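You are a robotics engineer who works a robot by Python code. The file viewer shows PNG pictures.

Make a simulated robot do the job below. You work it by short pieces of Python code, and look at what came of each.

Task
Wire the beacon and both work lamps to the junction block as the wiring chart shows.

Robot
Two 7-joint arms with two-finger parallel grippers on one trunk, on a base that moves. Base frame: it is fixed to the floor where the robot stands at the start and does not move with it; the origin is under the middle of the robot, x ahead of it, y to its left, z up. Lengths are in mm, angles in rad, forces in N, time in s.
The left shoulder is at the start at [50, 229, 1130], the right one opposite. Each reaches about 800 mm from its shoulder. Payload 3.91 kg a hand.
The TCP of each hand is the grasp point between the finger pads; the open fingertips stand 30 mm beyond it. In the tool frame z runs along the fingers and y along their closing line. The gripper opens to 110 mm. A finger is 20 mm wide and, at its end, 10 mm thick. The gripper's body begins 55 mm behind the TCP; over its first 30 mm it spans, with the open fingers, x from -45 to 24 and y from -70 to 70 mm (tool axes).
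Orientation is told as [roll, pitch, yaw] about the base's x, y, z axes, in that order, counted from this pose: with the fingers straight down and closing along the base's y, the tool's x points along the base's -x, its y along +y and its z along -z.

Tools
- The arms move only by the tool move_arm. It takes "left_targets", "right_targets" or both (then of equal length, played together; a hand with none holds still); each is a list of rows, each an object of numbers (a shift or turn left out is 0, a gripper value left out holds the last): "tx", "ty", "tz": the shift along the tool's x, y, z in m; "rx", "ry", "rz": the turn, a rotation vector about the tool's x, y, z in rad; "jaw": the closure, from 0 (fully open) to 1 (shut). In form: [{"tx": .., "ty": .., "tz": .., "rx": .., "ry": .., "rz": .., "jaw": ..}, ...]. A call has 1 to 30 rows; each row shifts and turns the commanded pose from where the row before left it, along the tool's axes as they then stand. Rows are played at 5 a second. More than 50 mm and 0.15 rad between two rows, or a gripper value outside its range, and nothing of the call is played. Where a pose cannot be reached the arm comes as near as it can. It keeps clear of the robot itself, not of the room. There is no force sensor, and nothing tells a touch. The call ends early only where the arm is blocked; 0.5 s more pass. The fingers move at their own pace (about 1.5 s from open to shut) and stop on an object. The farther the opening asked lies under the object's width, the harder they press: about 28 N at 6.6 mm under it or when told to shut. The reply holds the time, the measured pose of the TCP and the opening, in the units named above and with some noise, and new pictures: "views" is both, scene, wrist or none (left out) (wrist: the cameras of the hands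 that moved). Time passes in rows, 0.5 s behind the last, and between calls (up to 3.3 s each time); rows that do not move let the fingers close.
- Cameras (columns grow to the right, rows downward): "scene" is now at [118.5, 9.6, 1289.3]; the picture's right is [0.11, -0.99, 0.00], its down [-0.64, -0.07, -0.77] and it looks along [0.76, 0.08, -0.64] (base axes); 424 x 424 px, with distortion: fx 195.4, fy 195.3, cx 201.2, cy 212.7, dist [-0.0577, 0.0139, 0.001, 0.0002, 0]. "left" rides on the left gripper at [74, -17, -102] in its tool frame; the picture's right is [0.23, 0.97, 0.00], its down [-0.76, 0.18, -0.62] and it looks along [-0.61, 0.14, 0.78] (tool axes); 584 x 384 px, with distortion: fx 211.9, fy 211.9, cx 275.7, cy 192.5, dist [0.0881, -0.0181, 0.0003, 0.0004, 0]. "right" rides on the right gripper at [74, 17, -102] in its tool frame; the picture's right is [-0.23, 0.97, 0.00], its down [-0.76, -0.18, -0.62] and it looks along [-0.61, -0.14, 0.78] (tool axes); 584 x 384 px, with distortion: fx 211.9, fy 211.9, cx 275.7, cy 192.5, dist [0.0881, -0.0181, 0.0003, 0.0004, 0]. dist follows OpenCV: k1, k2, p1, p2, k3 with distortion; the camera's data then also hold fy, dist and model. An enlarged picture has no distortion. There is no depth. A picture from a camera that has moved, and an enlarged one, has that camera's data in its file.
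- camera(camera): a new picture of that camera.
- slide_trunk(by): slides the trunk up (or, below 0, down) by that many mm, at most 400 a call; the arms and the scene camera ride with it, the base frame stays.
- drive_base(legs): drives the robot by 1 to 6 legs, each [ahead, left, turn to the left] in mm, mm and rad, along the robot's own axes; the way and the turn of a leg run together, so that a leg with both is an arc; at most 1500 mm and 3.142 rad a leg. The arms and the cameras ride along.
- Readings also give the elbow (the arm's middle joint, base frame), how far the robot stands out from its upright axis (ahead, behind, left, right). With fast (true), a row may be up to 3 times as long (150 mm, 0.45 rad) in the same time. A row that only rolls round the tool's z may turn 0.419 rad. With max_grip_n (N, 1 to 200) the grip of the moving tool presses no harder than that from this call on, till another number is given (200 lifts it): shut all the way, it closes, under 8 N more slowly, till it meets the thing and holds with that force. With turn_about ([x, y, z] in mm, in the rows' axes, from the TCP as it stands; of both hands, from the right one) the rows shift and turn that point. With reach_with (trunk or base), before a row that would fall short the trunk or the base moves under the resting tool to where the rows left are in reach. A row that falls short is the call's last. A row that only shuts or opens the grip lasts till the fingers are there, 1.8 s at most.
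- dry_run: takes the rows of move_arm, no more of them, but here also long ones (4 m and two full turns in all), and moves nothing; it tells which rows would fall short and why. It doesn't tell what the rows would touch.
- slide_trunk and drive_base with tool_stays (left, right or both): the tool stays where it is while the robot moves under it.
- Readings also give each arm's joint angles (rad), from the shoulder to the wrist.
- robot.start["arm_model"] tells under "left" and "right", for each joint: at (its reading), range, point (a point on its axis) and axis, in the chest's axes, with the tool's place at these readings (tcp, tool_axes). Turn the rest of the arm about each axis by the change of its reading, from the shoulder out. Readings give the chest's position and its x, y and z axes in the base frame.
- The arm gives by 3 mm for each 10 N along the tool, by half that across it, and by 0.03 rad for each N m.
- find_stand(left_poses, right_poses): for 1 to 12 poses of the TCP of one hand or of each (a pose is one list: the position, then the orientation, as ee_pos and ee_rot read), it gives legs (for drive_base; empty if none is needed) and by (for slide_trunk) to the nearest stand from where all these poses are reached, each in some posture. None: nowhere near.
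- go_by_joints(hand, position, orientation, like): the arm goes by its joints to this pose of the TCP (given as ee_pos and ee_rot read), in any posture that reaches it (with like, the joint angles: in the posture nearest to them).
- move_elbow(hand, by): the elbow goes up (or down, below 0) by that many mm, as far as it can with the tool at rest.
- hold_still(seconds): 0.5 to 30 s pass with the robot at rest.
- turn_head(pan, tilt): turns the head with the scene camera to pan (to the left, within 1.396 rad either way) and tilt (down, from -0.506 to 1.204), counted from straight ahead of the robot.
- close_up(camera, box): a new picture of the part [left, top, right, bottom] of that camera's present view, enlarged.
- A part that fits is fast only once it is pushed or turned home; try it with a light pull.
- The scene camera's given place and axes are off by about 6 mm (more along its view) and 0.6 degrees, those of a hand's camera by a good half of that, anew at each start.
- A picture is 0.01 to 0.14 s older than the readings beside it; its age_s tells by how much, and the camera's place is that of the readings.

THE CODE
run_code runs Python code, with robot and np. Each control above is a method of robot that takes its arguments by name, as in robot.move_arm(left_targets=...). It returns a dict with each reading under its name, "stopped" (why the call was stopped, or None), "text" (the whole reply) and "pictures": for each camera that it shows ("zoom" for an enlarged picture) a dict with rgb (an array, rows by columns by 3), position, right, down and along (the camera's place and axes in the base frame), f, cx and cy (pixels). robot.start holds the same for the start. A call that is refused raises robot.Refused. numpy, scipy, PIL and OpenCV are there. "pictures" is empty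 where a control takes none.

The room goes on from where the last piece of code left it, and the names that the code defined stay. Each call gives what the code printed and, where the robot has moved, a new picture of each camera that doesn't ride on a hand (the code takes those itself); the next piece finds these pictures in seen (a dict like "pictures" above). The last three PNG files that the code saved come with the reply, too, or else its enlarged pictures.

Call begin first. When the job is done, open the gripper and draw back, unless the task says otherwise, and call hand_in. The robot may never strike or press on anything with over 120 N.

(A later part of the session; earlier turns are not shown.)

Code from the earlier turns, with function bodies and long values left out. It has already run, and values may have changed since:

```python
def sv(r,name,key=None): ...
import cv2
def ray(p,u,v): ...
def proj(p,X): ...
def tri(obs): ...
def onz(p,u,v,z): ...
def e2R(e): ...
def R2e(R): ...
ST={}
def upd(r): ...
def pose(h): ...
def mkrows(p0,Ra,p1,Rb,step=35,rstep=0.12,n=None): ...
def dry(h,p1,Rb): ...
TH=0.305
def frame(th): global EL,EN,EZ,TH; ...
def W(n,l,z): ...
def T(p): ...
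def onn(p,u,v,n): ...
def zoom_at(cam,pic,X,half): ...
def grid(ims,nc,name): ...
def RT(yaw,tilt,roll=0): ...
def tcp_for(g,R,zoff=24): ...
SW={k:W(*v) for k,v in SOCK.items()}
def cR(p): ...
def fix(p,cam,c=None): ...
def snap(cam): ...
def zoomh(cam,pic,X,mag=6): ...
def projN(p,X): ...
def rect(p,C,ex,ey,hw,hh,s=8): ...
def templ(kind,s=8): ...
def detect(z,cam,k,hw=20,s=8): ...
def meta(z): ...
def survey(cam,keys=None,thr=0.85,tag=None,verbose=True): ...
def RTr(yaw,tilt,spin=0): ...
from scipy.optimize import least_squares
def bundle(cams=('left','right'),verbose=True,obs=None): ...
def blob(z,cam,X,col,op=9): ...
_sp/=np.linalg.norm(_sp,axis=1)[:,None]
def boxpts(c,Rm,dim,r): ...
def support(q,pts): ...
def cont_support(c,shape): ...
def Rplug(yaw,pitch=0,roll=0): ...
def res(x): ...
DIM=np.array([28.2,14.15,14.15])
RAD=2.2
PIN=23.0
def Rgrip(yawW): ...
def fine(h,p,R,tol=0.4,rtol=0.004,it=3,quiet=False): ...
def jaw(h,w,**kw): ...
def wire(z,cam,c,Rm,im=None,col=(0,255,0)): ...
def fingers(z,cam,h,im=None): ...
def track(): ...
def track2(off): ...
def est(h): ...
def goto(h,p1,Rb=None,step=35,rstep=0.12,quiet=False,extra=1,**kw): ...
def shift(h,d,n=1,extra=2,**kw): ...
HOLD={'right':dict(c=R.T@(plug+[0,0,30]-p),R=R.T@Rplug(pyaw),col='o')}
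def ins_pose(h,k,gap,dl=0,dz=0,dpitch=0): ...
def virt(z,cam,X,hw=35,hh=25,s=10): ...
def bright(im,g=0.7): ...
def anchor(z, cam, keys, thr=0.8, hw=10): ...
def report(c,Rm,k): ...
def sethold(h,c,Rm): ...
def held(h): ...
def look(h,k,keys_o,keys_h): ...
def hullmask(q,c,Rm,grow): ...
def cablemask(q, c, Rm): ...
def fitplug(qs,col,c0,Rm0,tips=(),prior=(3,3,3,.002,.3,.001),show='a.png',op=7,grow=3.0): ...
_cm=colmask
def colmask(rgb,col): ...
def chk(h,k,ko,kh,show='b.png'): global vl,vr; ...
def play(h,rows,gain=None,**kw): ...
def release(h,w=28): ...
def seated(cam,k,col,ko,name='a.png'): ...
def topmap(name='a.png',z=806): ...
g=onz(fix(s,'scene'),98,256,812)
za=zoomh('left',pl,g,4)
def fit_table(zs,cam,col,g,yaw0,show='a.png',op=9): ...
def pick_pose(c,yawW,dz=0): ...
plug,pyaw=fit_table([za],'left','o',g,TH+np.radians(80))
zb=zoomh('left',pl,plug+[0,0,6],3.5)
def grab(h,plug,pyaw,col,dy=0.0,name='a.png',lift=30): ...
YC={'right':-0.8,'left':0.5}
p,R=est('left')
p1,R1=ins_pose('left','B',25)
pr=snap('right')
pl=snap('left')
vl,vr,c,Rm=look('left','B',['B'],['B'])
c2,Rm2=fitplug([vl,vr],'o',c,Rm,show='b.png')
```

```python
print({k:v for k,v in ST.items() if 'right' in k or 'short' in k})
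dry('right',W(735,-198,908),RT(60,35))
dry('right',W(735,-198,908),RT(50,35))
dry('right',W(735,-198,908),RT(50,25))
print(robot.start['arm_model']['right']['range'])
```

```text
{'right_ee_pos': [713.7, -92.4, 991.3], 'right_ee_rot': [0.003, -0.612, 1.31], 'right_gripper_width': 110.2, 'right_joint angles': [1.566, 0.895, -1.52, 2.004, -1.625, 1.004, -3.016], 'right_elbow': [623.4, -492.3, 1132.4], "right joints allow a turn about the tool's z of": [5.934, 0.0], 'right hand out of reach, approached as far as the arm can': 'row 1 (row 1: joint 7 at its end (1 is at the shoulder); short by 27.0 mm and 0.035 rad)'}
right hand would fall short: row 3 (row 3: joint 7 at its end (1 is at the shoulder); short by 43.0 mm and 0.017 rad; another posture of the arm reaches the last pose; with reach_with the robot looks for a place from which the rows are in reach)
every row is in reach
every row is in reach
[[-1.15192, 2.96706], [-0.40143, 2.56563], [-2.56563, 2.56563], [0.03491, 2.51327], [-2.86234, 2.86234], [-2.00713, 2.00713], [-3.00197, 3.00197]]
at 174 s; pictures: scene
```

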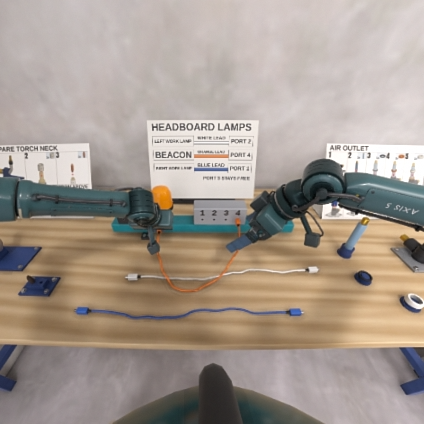

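```python
ST.pop('right hand out of reach, approached as far as the arm can',None)
def upd(r):
    for k,v in r.items():
        if 'out of reach' in k or 'short' in k: print('!!',k,v);r['stopped']=r.get('stopped') or 'short'
        elif k not in('pictures','text'): ST[k]=v
    if r.get('stopped'): print('STOPPED:',r['stopped'])
    return r
goto('right',W(665,-280,990),RT(47,35))
goto('right',W(738,-190,912),RT(47,35),step=25,extra=3)
vl,vr,c,Rm=look('left','B',['B','p1'],['B','p1'])
c2,Rm2=fitplug([vl,vr],'o',c,Rm,show='b.png');report(c2,Rm2,'B')
pr=snap('right');grid([pr],1,'a.png')
```

```text
right at [ 664.8 -280.   990.9] err [-0.2 -0.   0.9] rot [ 0.22 -0.27 -0.36] w 110.2
right at [ 738.3 -190.1  913.4] err [ 0.3 -0.1  1.4] rot [ 0.03 -0.15 -0.16] w 110.2
  anchor right B 0.94 [ 0.   -0.68  0.52]
  anchor right p1 0.00 [-0.  4.  4.]
  anchor left B 0.70 [ 0.   -0.29 -0.73]
  anchor left p1 0.00 [-0.  4.  4.]
tip-socket (n,l,z) [-27.31  -1.99  -0.17] yaw 0.1 pitch-up -1.6 roll 0.1
at 176 s; pictures: scene, b.png, a.png
```

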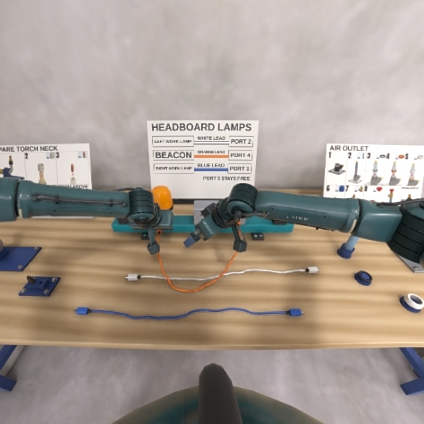

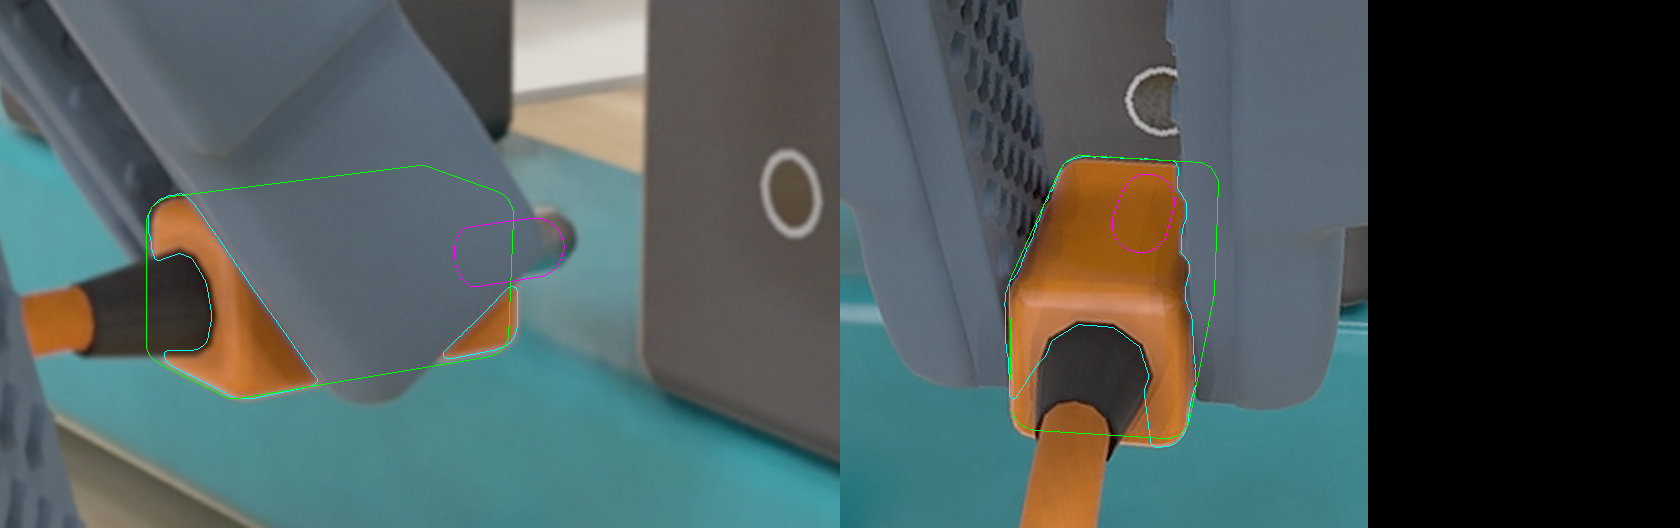

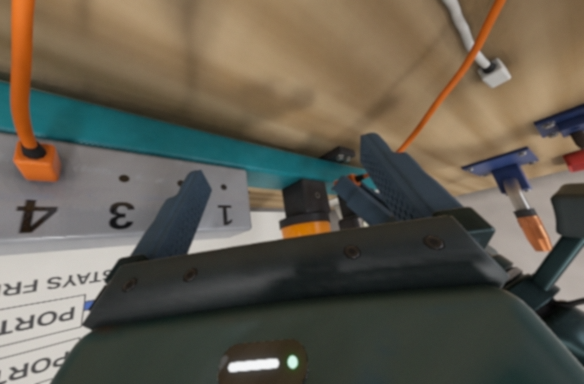

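```python
def cablemask(q,c,Rm):
    pts=np.vstack([c-Rm[:,0]*20+3.6*_sp,c-Rm[:,0]*45+np.array([0,0,-3])+5.5*_sp]);u,v=projN(q,pts);m=np.zeros(q['rgb'].shape[:2],np.uint8)
    cv2.fillPoly(m,[cv2.convexHull(np.c_[u,v].astype(np.int32))],1);return m
def look(h,k,keys_o,keys_h):
    o='left' if h=='right' else 'right'
    c,Rm=held(h)
    zo=zoomh(o,snap(o),c+Rm[:,0]*15,6);zh=zoomh(h,snap(h),c+Rm[:,0]*15,4)
    qo=anchor(zo,o,keys_o,thr=0.7);qh=anchor(zh,h,keys_h,thr=0.6)
    return virt(qo,'none',c+Rm[:,0]*8,35,22,12),virt(qh,'none',c+[0,0,2],22,22,12),c,Rm
tipray=ray(vl,548,237)
vl,vr,c,Rm=look('left','B',['B'],['B'])
c2,Rm2=fitplug([vl,vr],'o',c,Rm,tips=[(vl,548,237)],show='a.png');report(c2,Rm2,'B')
sethold('left',c2,Rm2)
p1,R1=ins_pose('left','B',9);goto('left',p1,R1,step=4,rstep=0.02,extra=3,gain=0)
vl,vr,c,Rm=look('left','B',['B'],['B'])
c2,Rm2=fitplug([vl,vr],'o',c,Rm,show='b.png');report(c2,Rm2,'B')
```

```text
anchor right B 0.94 [-0.   -0.68  0.52]
  anchor left B 0.70 [-0.   -0.29 -0.73]
tip-socket (n,l,z) [-26.12  -1.4    0.53] yaw -0.0 pitch-up 0.3 roll 0.2
hold [ 0.666 -0.522 28.494] 55.4
left at [785.2 -43.4 899. ] err [-2.3 -0.1 -0.3] rot [ 0.36 -0.33  0.32] w 12.7
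  anchor right B 0.93 [ 0.   -0.39  0.4 ]
  anchor left B 0.39 [ 0.   -1.08  0.38]
tip-socket (n,l,z) [-10.8   -0.69   0.51] yaw -0.0 pitch-up -0.2 roll 0.0
at 178 s; pictures: scene, a.png, b.png
```

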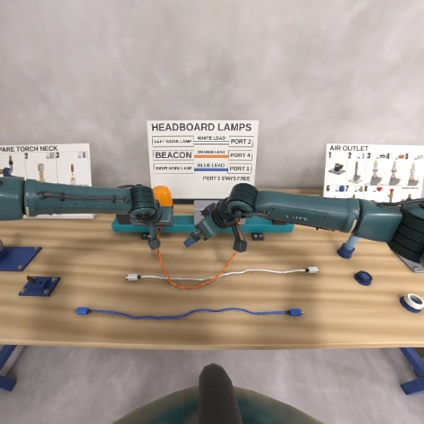

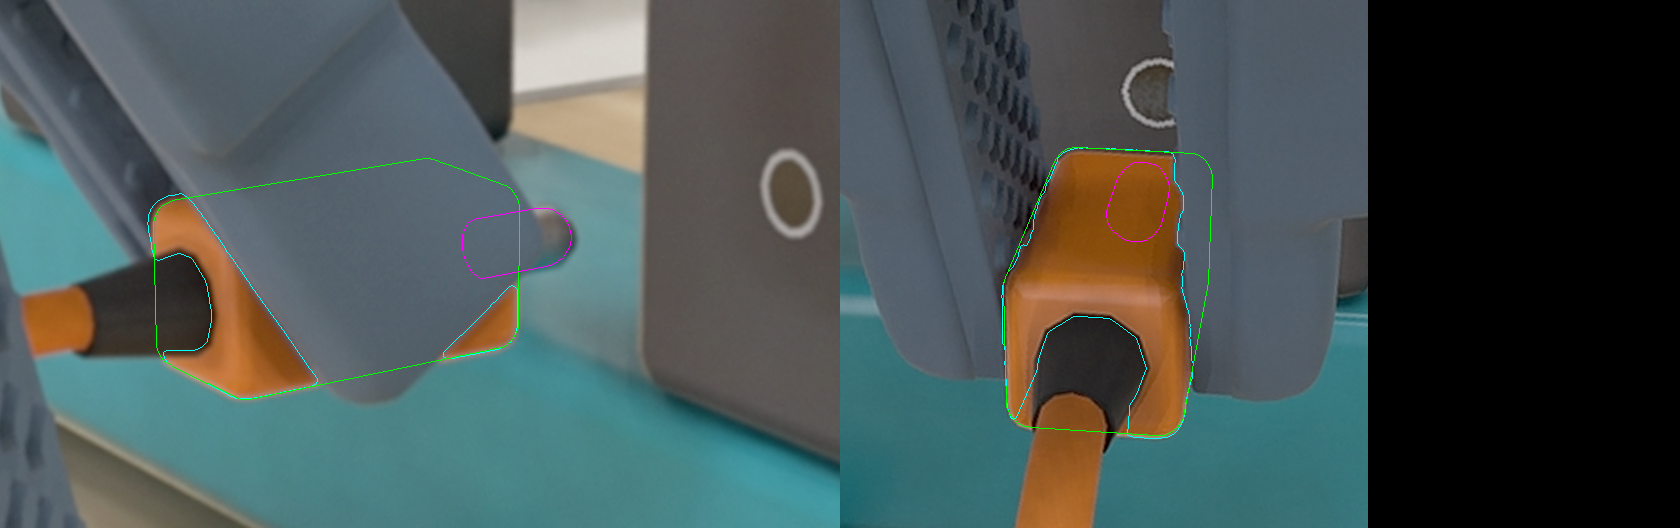

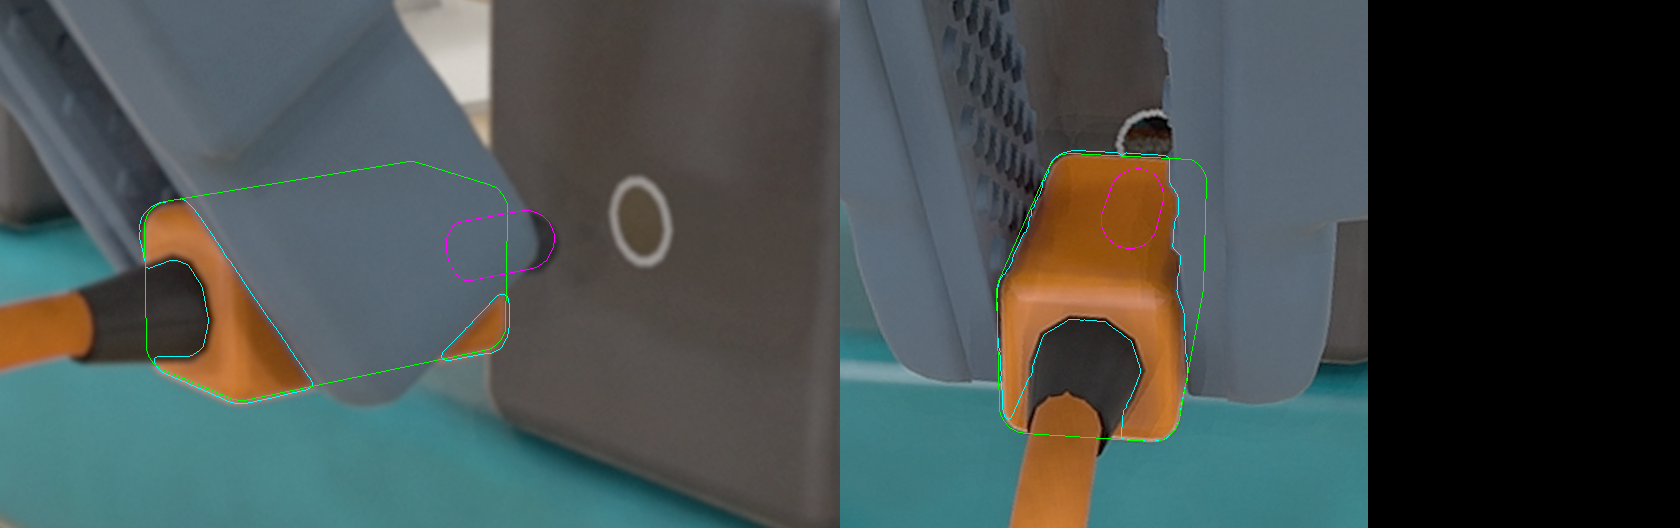

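```python
def ring(q,k,im):
    t=np.linspace(0,2*np.pi,40);pts=SW[k]+3.7*(np.outer(np.cos(t),EL)+np.outer(np.sin(t),EZ));u,v=projN(q,pts)
    for a_,b_ in zip(u,v): cv2.circle(im,(int(round(a_)),int(round(b_))),1,(255,0,0),-1)
    return im
def look(h,k,keys_o,keys_h,tho=0.6,thh=0.3):
    o='left' if h=='right' else 'right'
    c,Rm=held(h)
    zo=zoomh(o,snap(o),c+Rm[:,0]*15,6);zh=zoomh(h,snap(h),c+Rm[:,0]*15,4)
    qo=anchor(zo,o,keys_o,thr=tho);qh=anchor(zh,h,keys_h,thr=thh,hw=9)
    return virt(qo,'none',c+Rm[:,0]*8,35,22,12),virt(qh,'none',c+[0,0,2],22,22,12),c,Rm
def chk(h,k,ko,kh,show='b.png',tips=None,**kw):
    global vl,vr
    vl,vr,c,Rm=look(h,k,ko,kh,**kw)
    c2,Rm2=fitplug([vl,vr],HOLD[h]['col'],c,Rm,show=None,tips=[(vl,*tips)] if tips else ());e=report(c2,Rm2,k)
    print('commanded tip',T(c+Rm[:,0]*PIN-SW[k]).round(2),'reading-est',T(pose(h)[0]-est(h)[0]).round(1),'w',ST[h+'_gripper_width'])
    grid([bright(vl['rgb'],0.6),bright(vr['rgb']),ring(vl,k,wire(vl,'none',c2,Rm2,bright(vl['rgb']))),ring(vr,k,wire(vr,'none',c2,Rm2,bright(vr['rgb'])))],2,show)
    return c2,Rm2,e
c2,Rm2,e=chk('left','B',['B'],['B'])
```

```text
anchor right B 0.93 [ 0.   -0.39  0.4 ]
  anchor left B 0.39 [ 0.   -1.08  0.38]
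tip-socket (n,l,z) [-10.32   0.42  -0.03] yaw -0.0 pitch-up -0.3 roll 0.0
commanded tip [-9. -0.  0.] reading-est [-2.3 -0.1 -0.3] w 12.7
at 178 s; pictures: b.png
```

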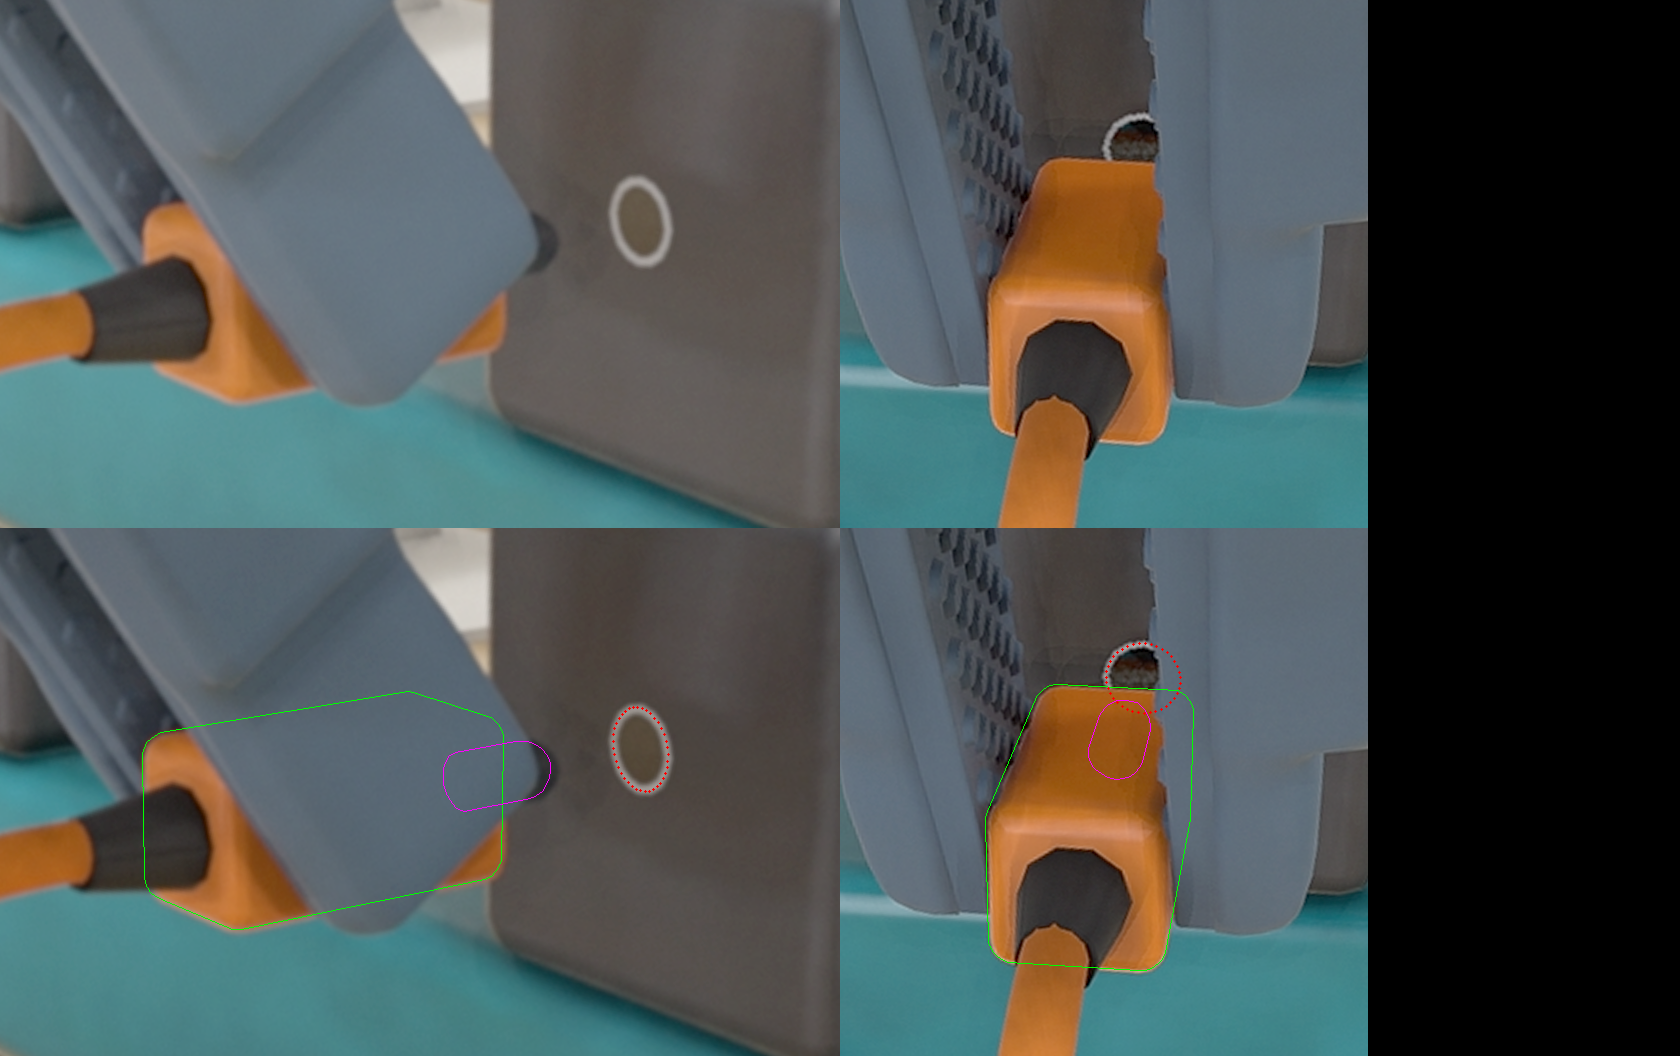

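```python
sethold('left',c2,Rm2)
shift('left',W(6,-0.4,0.2),3,gain=0)
c2,Rm2,e=chk('left','B',['B'],['B'],show='a.png',thh=0.25)
```

```text
hold [ 1.705 -0.098 27.681] 55.1
  anchor right B 0.83 [-0.   -0.6   0.37]
  anchor left B 0.22 [ 0.   -1.3   0.08]
tip-socket (n,l,z) [-4.53 -1.01  0.38] yaw -0.0 pitch-up -0.6 roll 0.1
commanded tip [-4.32  0.02  0.17] reading-est [ 0.   0.4 -1. ] w 12.7
at 179 s; pictures: scene, a.png
```

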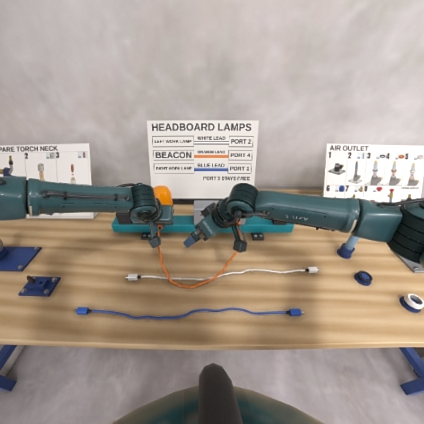

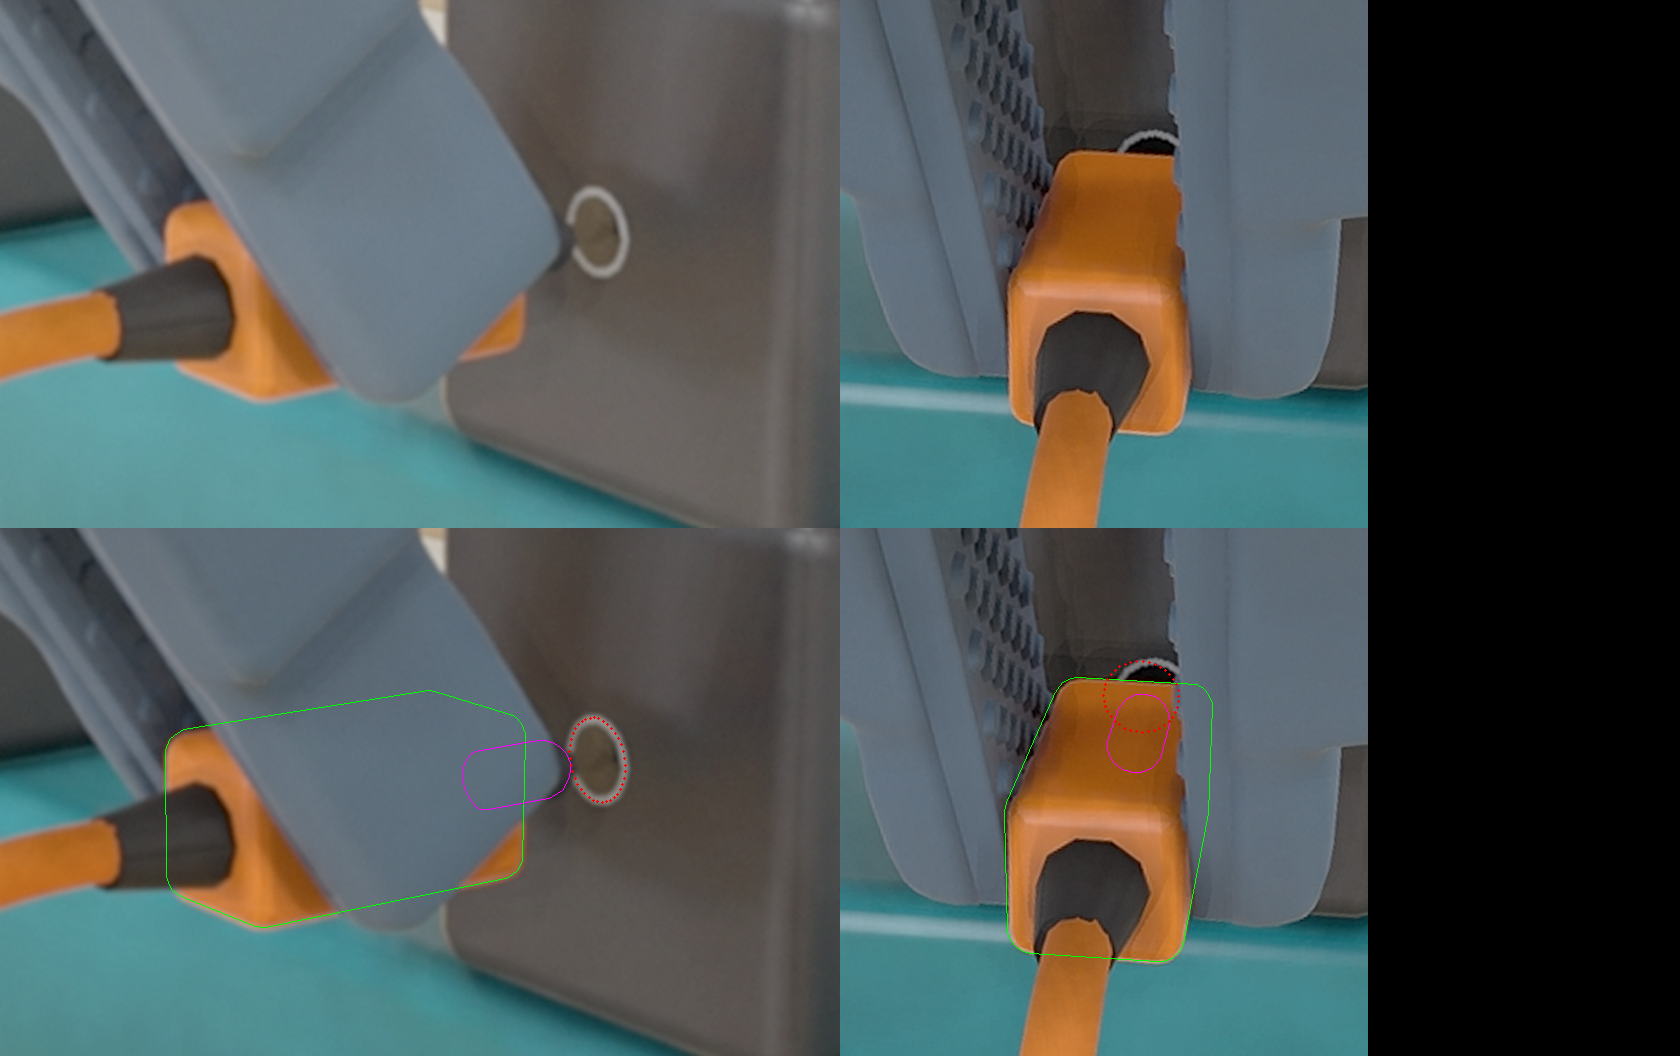

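```python
LASTOFF={}
def anchor(z,cam,keys,thr=0.8,hw=10):
    q=fix(z,cam);offs=[]
    for k in keys:
        uv,sc,X,im=detect(z,cam,k,hw=hw)
        if sc>thr:
            o,d=ray(q,*uv);e=SW[k]-o;offs.append(e-d*(e@d))
        print('  anchor',cam,k,'%.2f'%sc,T(X-SW[k]).round(2))
    if offs: LASTOFF[cam]=(np.mean(offs,0),q['position'].copy());q['position']=q['position']+np.mean(offs,0)
    elif cam in LASTOFF and np.linalg.norm(LASTOFF[cam][1]-q['position'])<2.5: q['position']=LASTOFF[cam][1]+LASTOFF[cam][0];print('  (last anchor reused for',cam,')')
    return q
_=look('left','B',['B'],[])
shift('left',W(1,-0.25,-0.1),1,extra=1,gain=0)
shift('left',W(7,0,0),5,gain=0)
c2,Rm2,e=chk('left','B',[],[],show='a.png')
shift('left',W(5,0,0),4,gain=0)
c2,Rm2,e=chk('left','B',[],[],show='b.png')
```

```text
anchor right B 0.83 [-0.   -0.6   0.37]
  (last anchor reused for right )
tip-socket (n,l,z) [ 1.53 -0.8  -0.7 ] yaw -0.0 pitch-up -1.6 roll 0.1
commanded tip [ 3.68 -0.23  0.07] reading-est [-2.3  0.5 -0.6] w 12.7
  (last anchor reused for right )
tip-socket (n,l,z) [5.23 0.54 0.  ] yaw -0.0 pitch-up -0.8 roll 0.1
commanded tip [ 8.68 -0.23  0.07] reading-est [-4.8  0.5 -0.5] w 12.7
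at 183 s; pictures: scene, a.png, b.png
```

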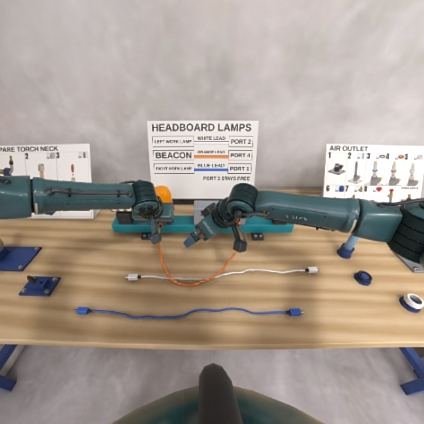

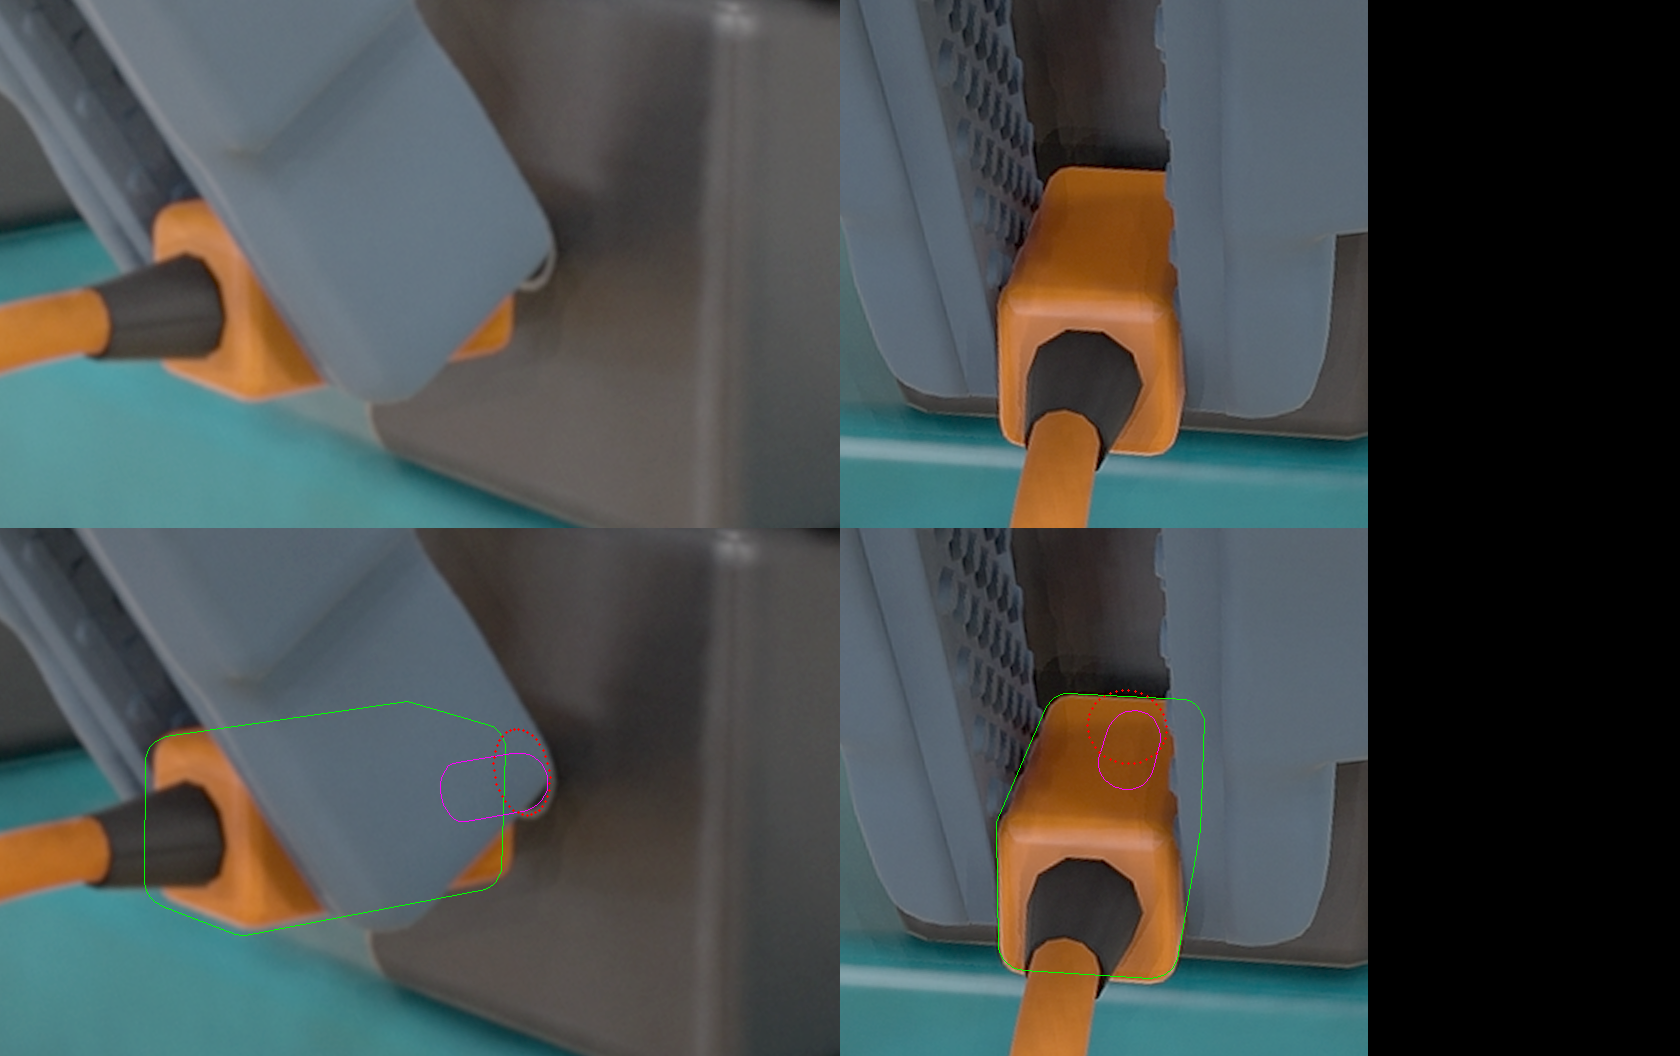

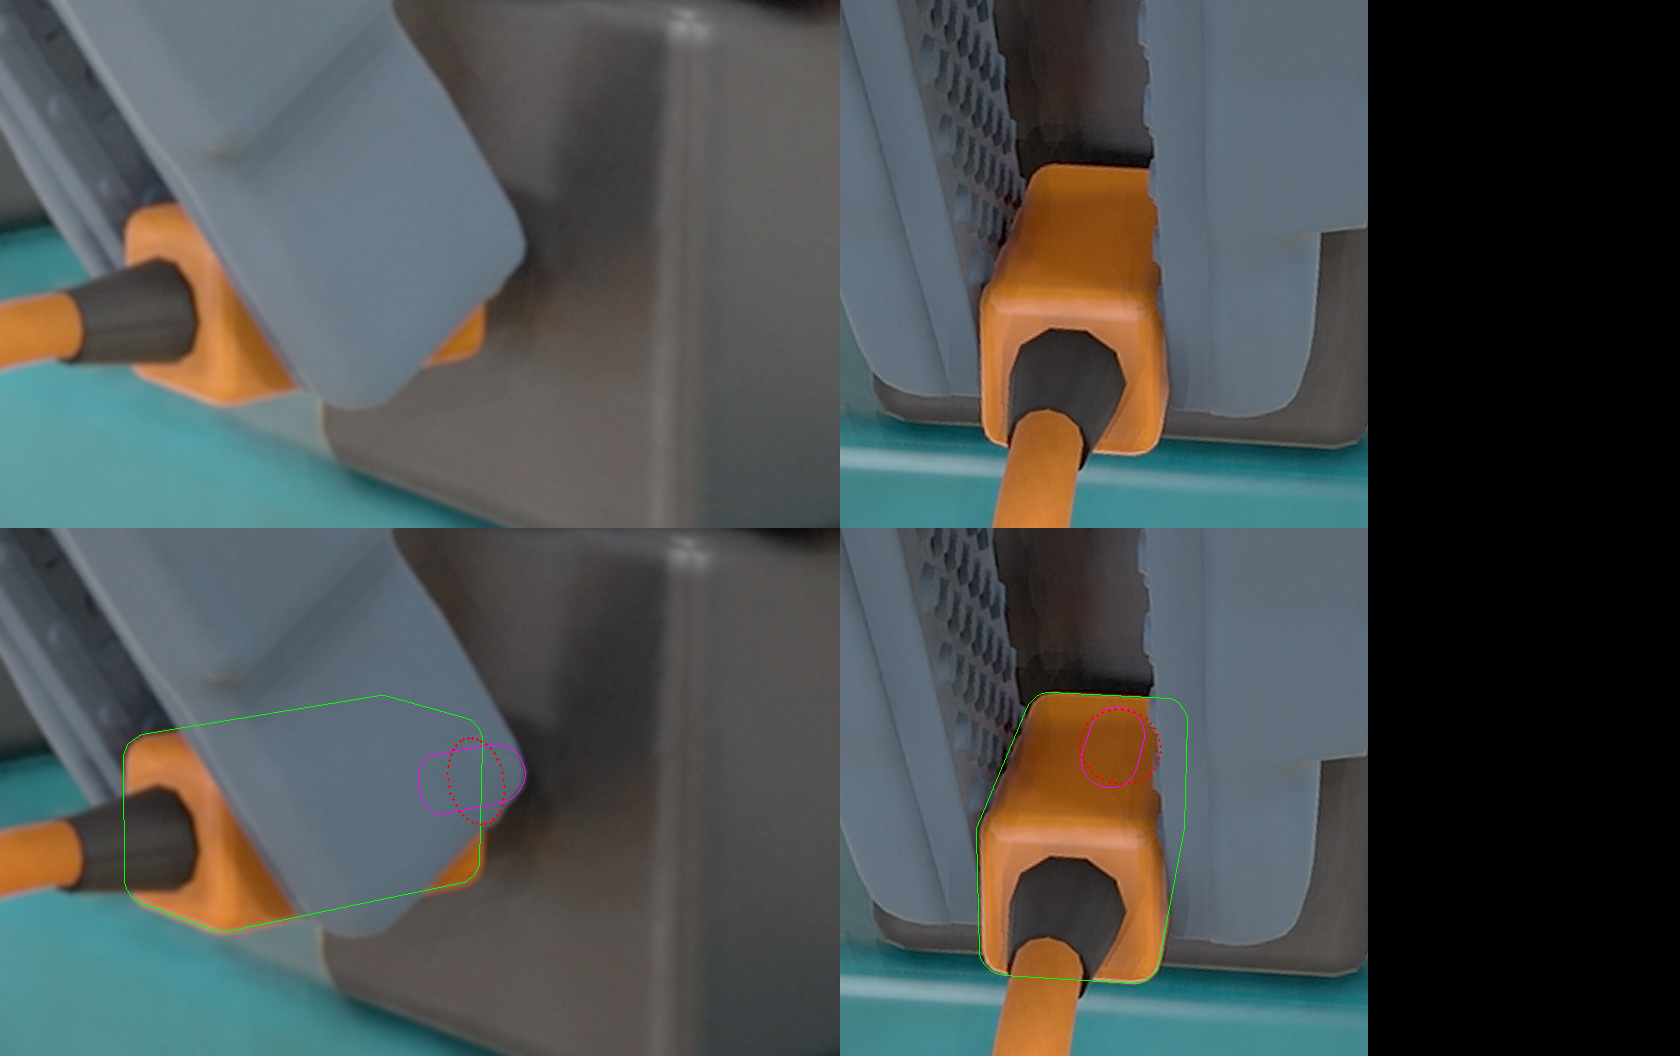

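```python
shift('left',W(4,0,0),4,gain=0);print('read-est',T(pose('left')[0]-est('left')[0]))
shift('left',W(2,0,0),2,gain=0)
c2,Rm2,e=chk('left','B',[],[],show='a.png')
shift('left',W(-7.5,0,0),5,gain=0)
c2,Rm2,e=chk('left','B',[],[],show='b.png')
```

```text
read-est [-4.156  0.312 -0.813]
  (last anchor reused for right )
tip-socket (n,l,z) [9.75 0.56 0.77] yaw -0.0 pitch-up 0.3 roll 0.0
commanded tip [14.68 -0.23  0.07] reading-est [-6.1  0.4 -0.7] w 12.7
  (last anchor reused for right )
tip-socket (n,l,z) [ 7.22 -0.43 -0.21] yaw -0.0 pitch-up -2.0 roll 0.1
commanded tip [ 7.18 -0.23  0.07] reading-est [ 1.1  0.4 -1.2] w 12.7
at 186 s; pictures: scene, a.png, b.png
```

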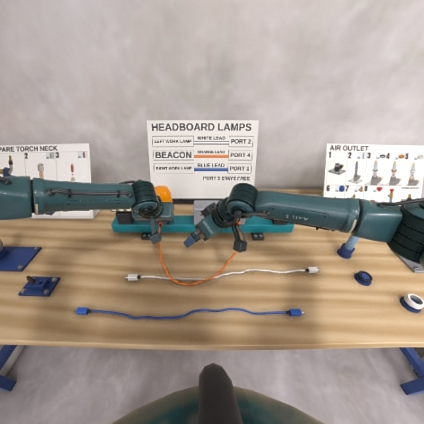

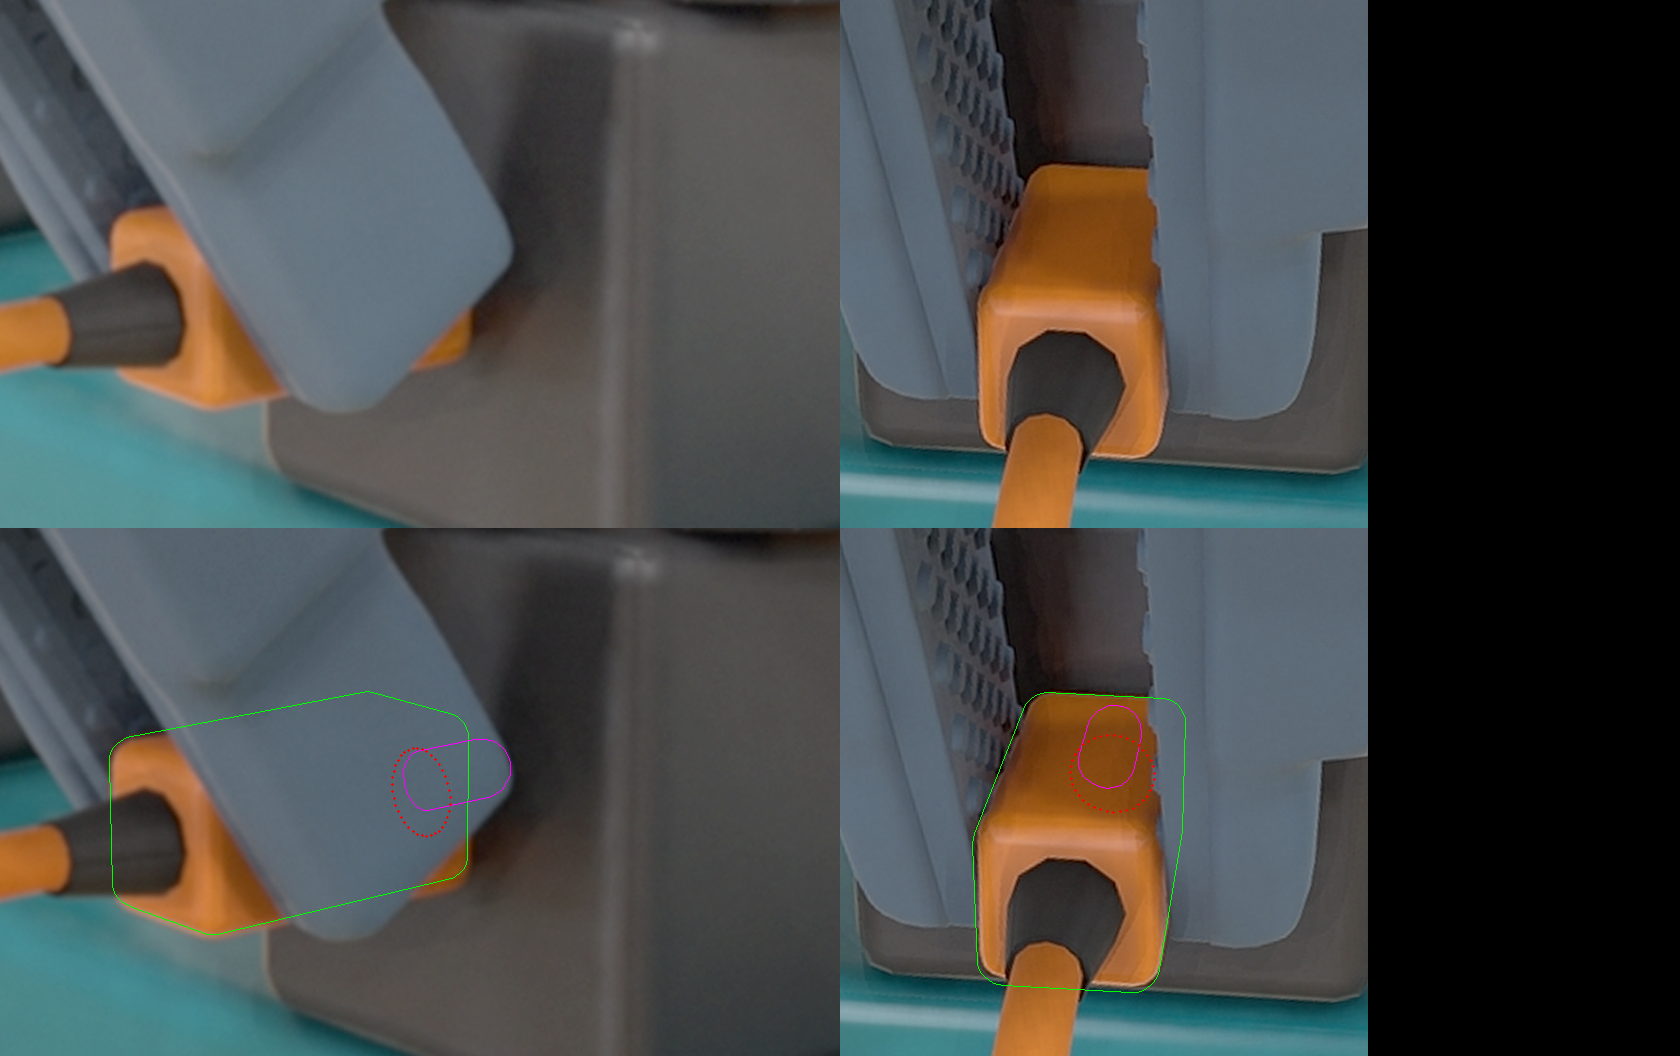

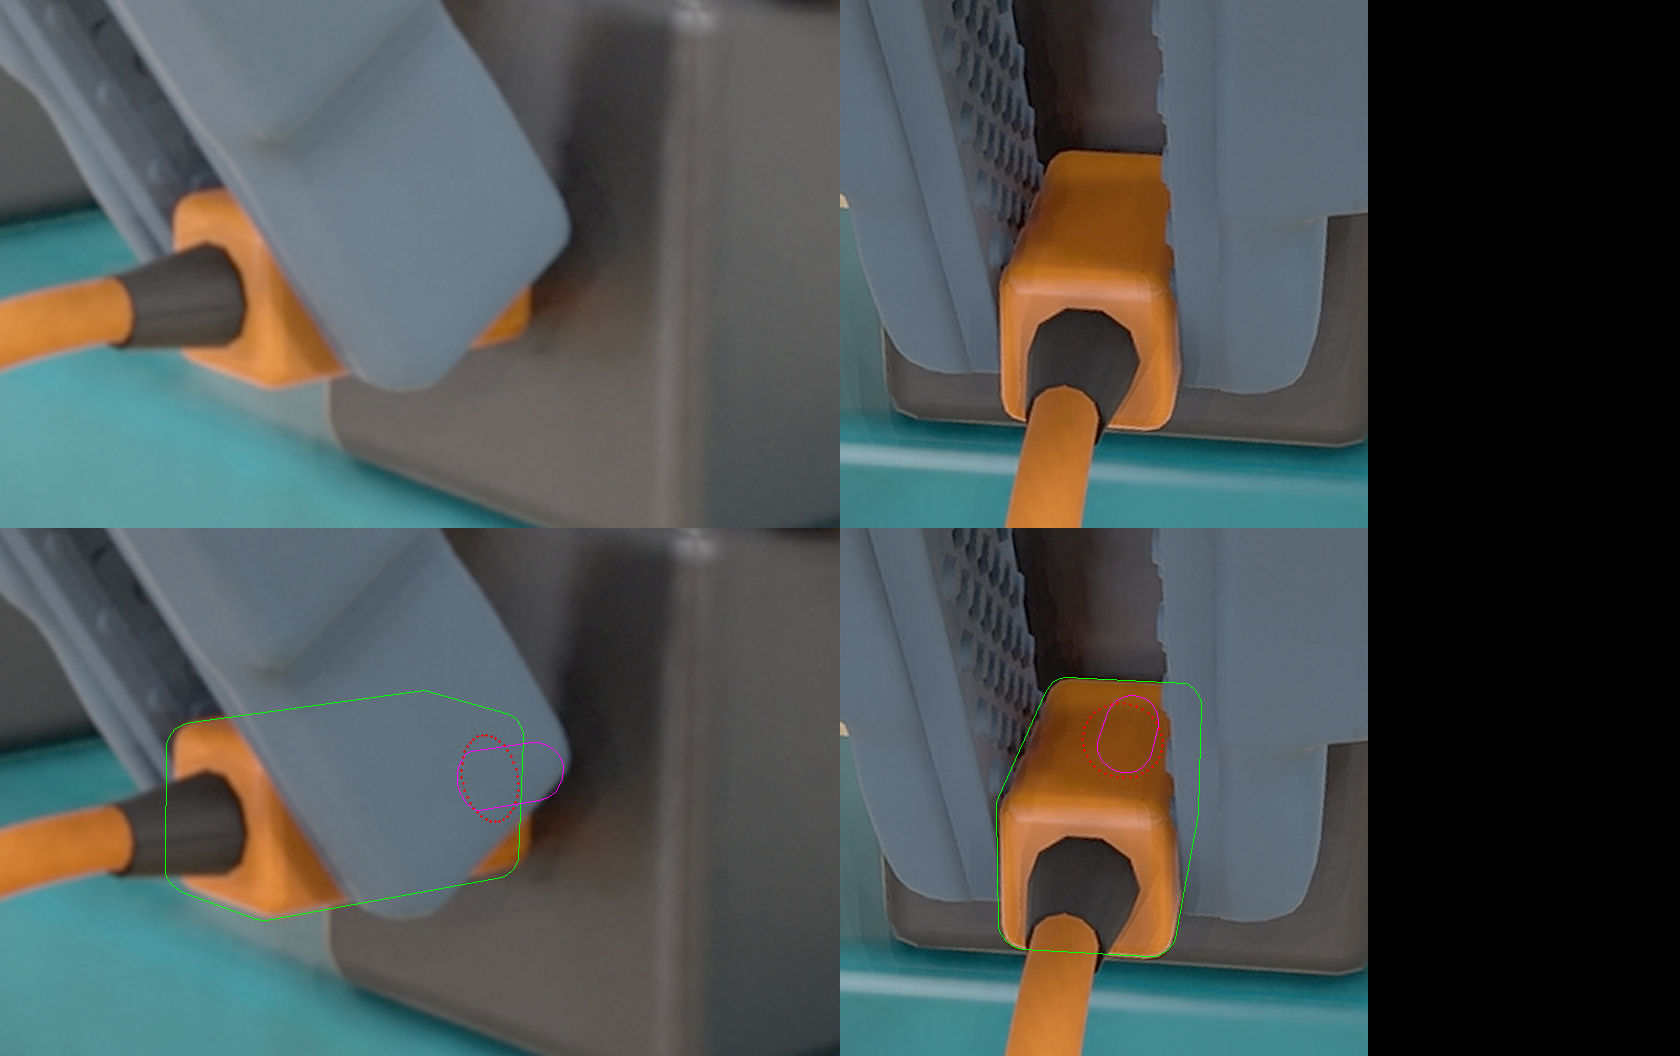

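```python
shift('left',W(1.5,0,0),1,gain=0)
release('left')
grid(seated('right','B','o',[]),2,'a.png')
goto('right',W(665,-280,990),RT(47,35))
goto('right',W(600,-450,1030),RT(0,25))
goto('left',W(600,120,1030),RT(0,25))
s=topmap('b.png')
```

```text
left width 27.8
left at [745.8 -42.5 969.9] err [-0.6  1.4  0.5] rot [ 0.17  0.02 -0.15] w 27.8
  (last anchor reused for right )
right at [ 663.9 -280.4  990.4] err [-1.1 -0.4  0.4] rot [-0.33  0.05  0.17] w 110.2
right at [ 601.5 -451.2 1027.8] err [ 1.5 -1.2 -2.2] rot [0.26 0.02 0.21] w 110.2
left at [ 599.7  119.4 1030.6] err [-0.3 -0.6  0.6] rot [-0.26  0.02 -0.09] w 27.8
at 196 s; pictures: scene, a.png, b.png
```

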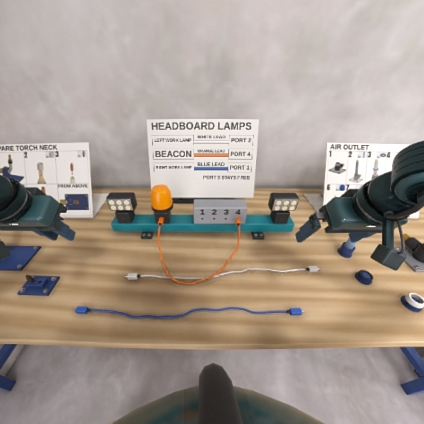

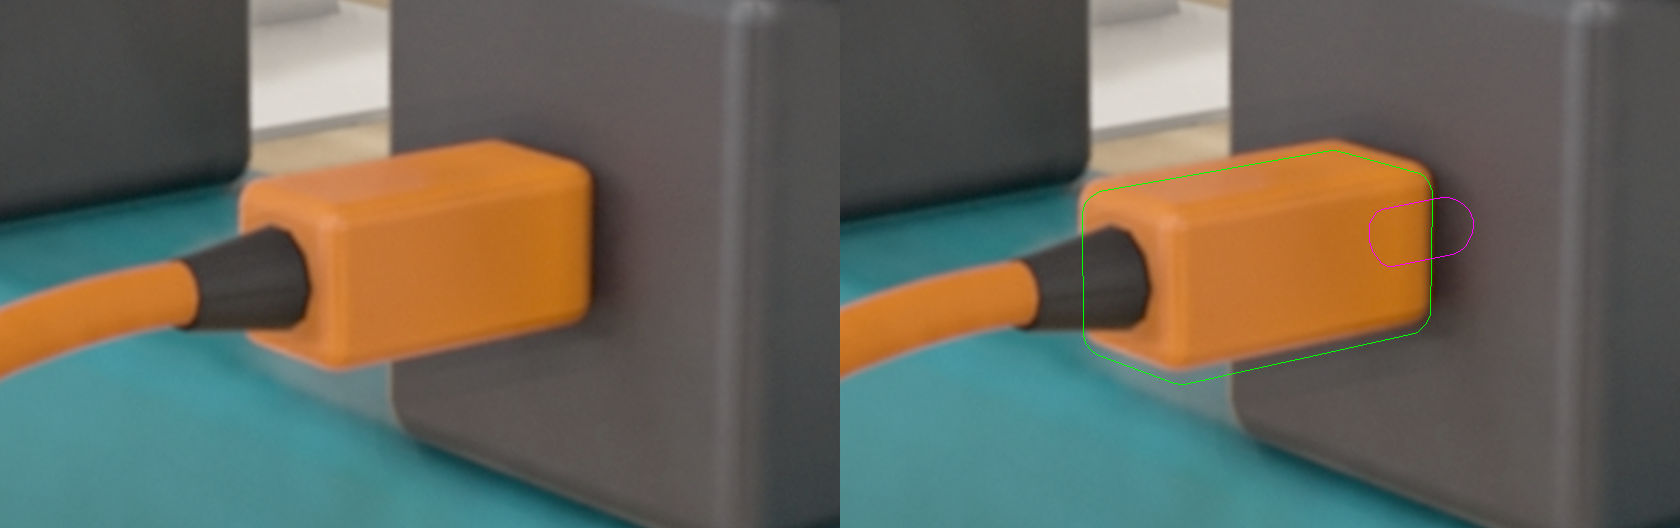

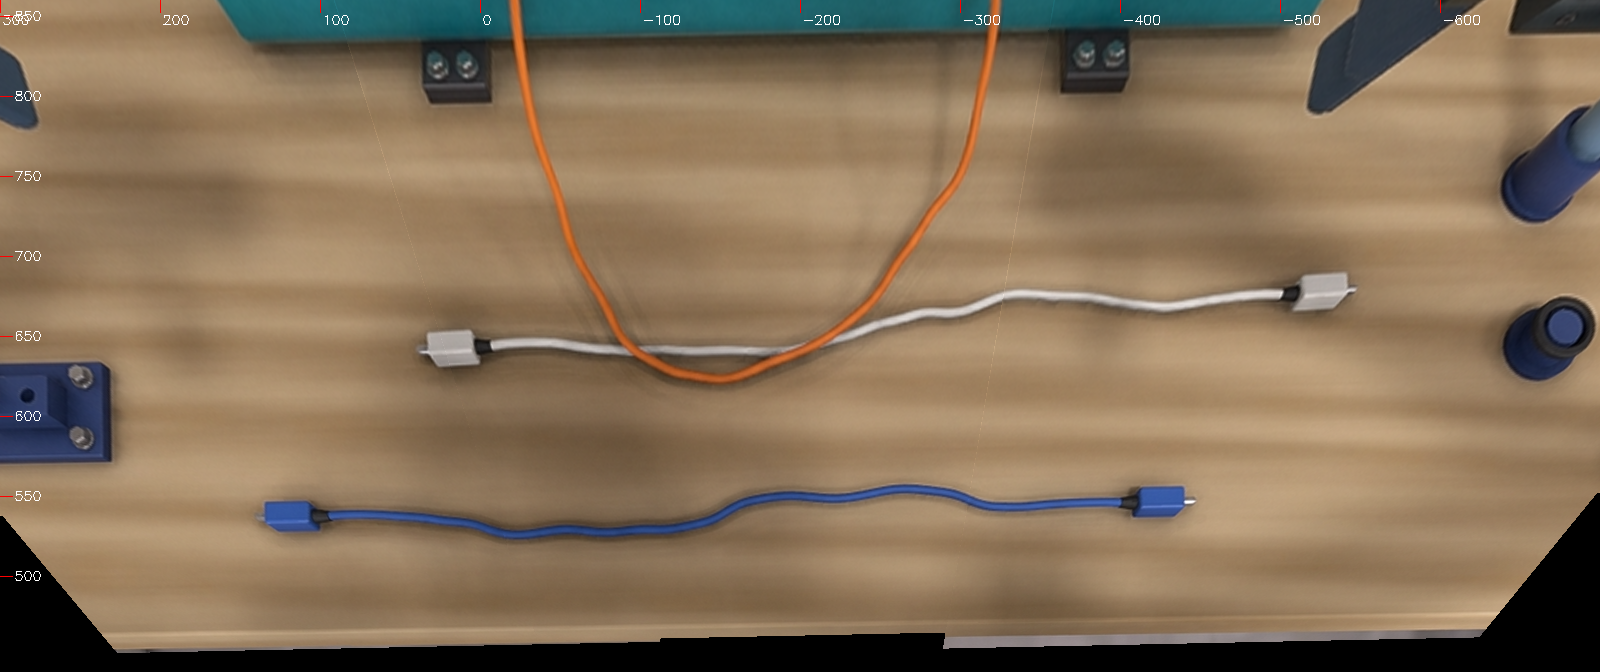

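```python
g=W(650,20,807)
jaw('left',60)
goto('left',g+W(-10,0,105),RT(0,10),extra=3)
pl=snap('left');za=zoomh('left',pl,g,4)
grid([pl,za,np.dstack([_cm(za['rgb'],'w')*255]*3)],3,'b.png')
print(za['rgb'][192,292],za['rgb'][50,50])
```

```text
left width 60.0
left at [639.1  18.1 910.1] err [-0.9 -1.9 -1.9] rot [0.39 0.09 0.33] w 60.0
[153 152 151] [107  86  65]
at 198 s; pictures: scene, b.png
```

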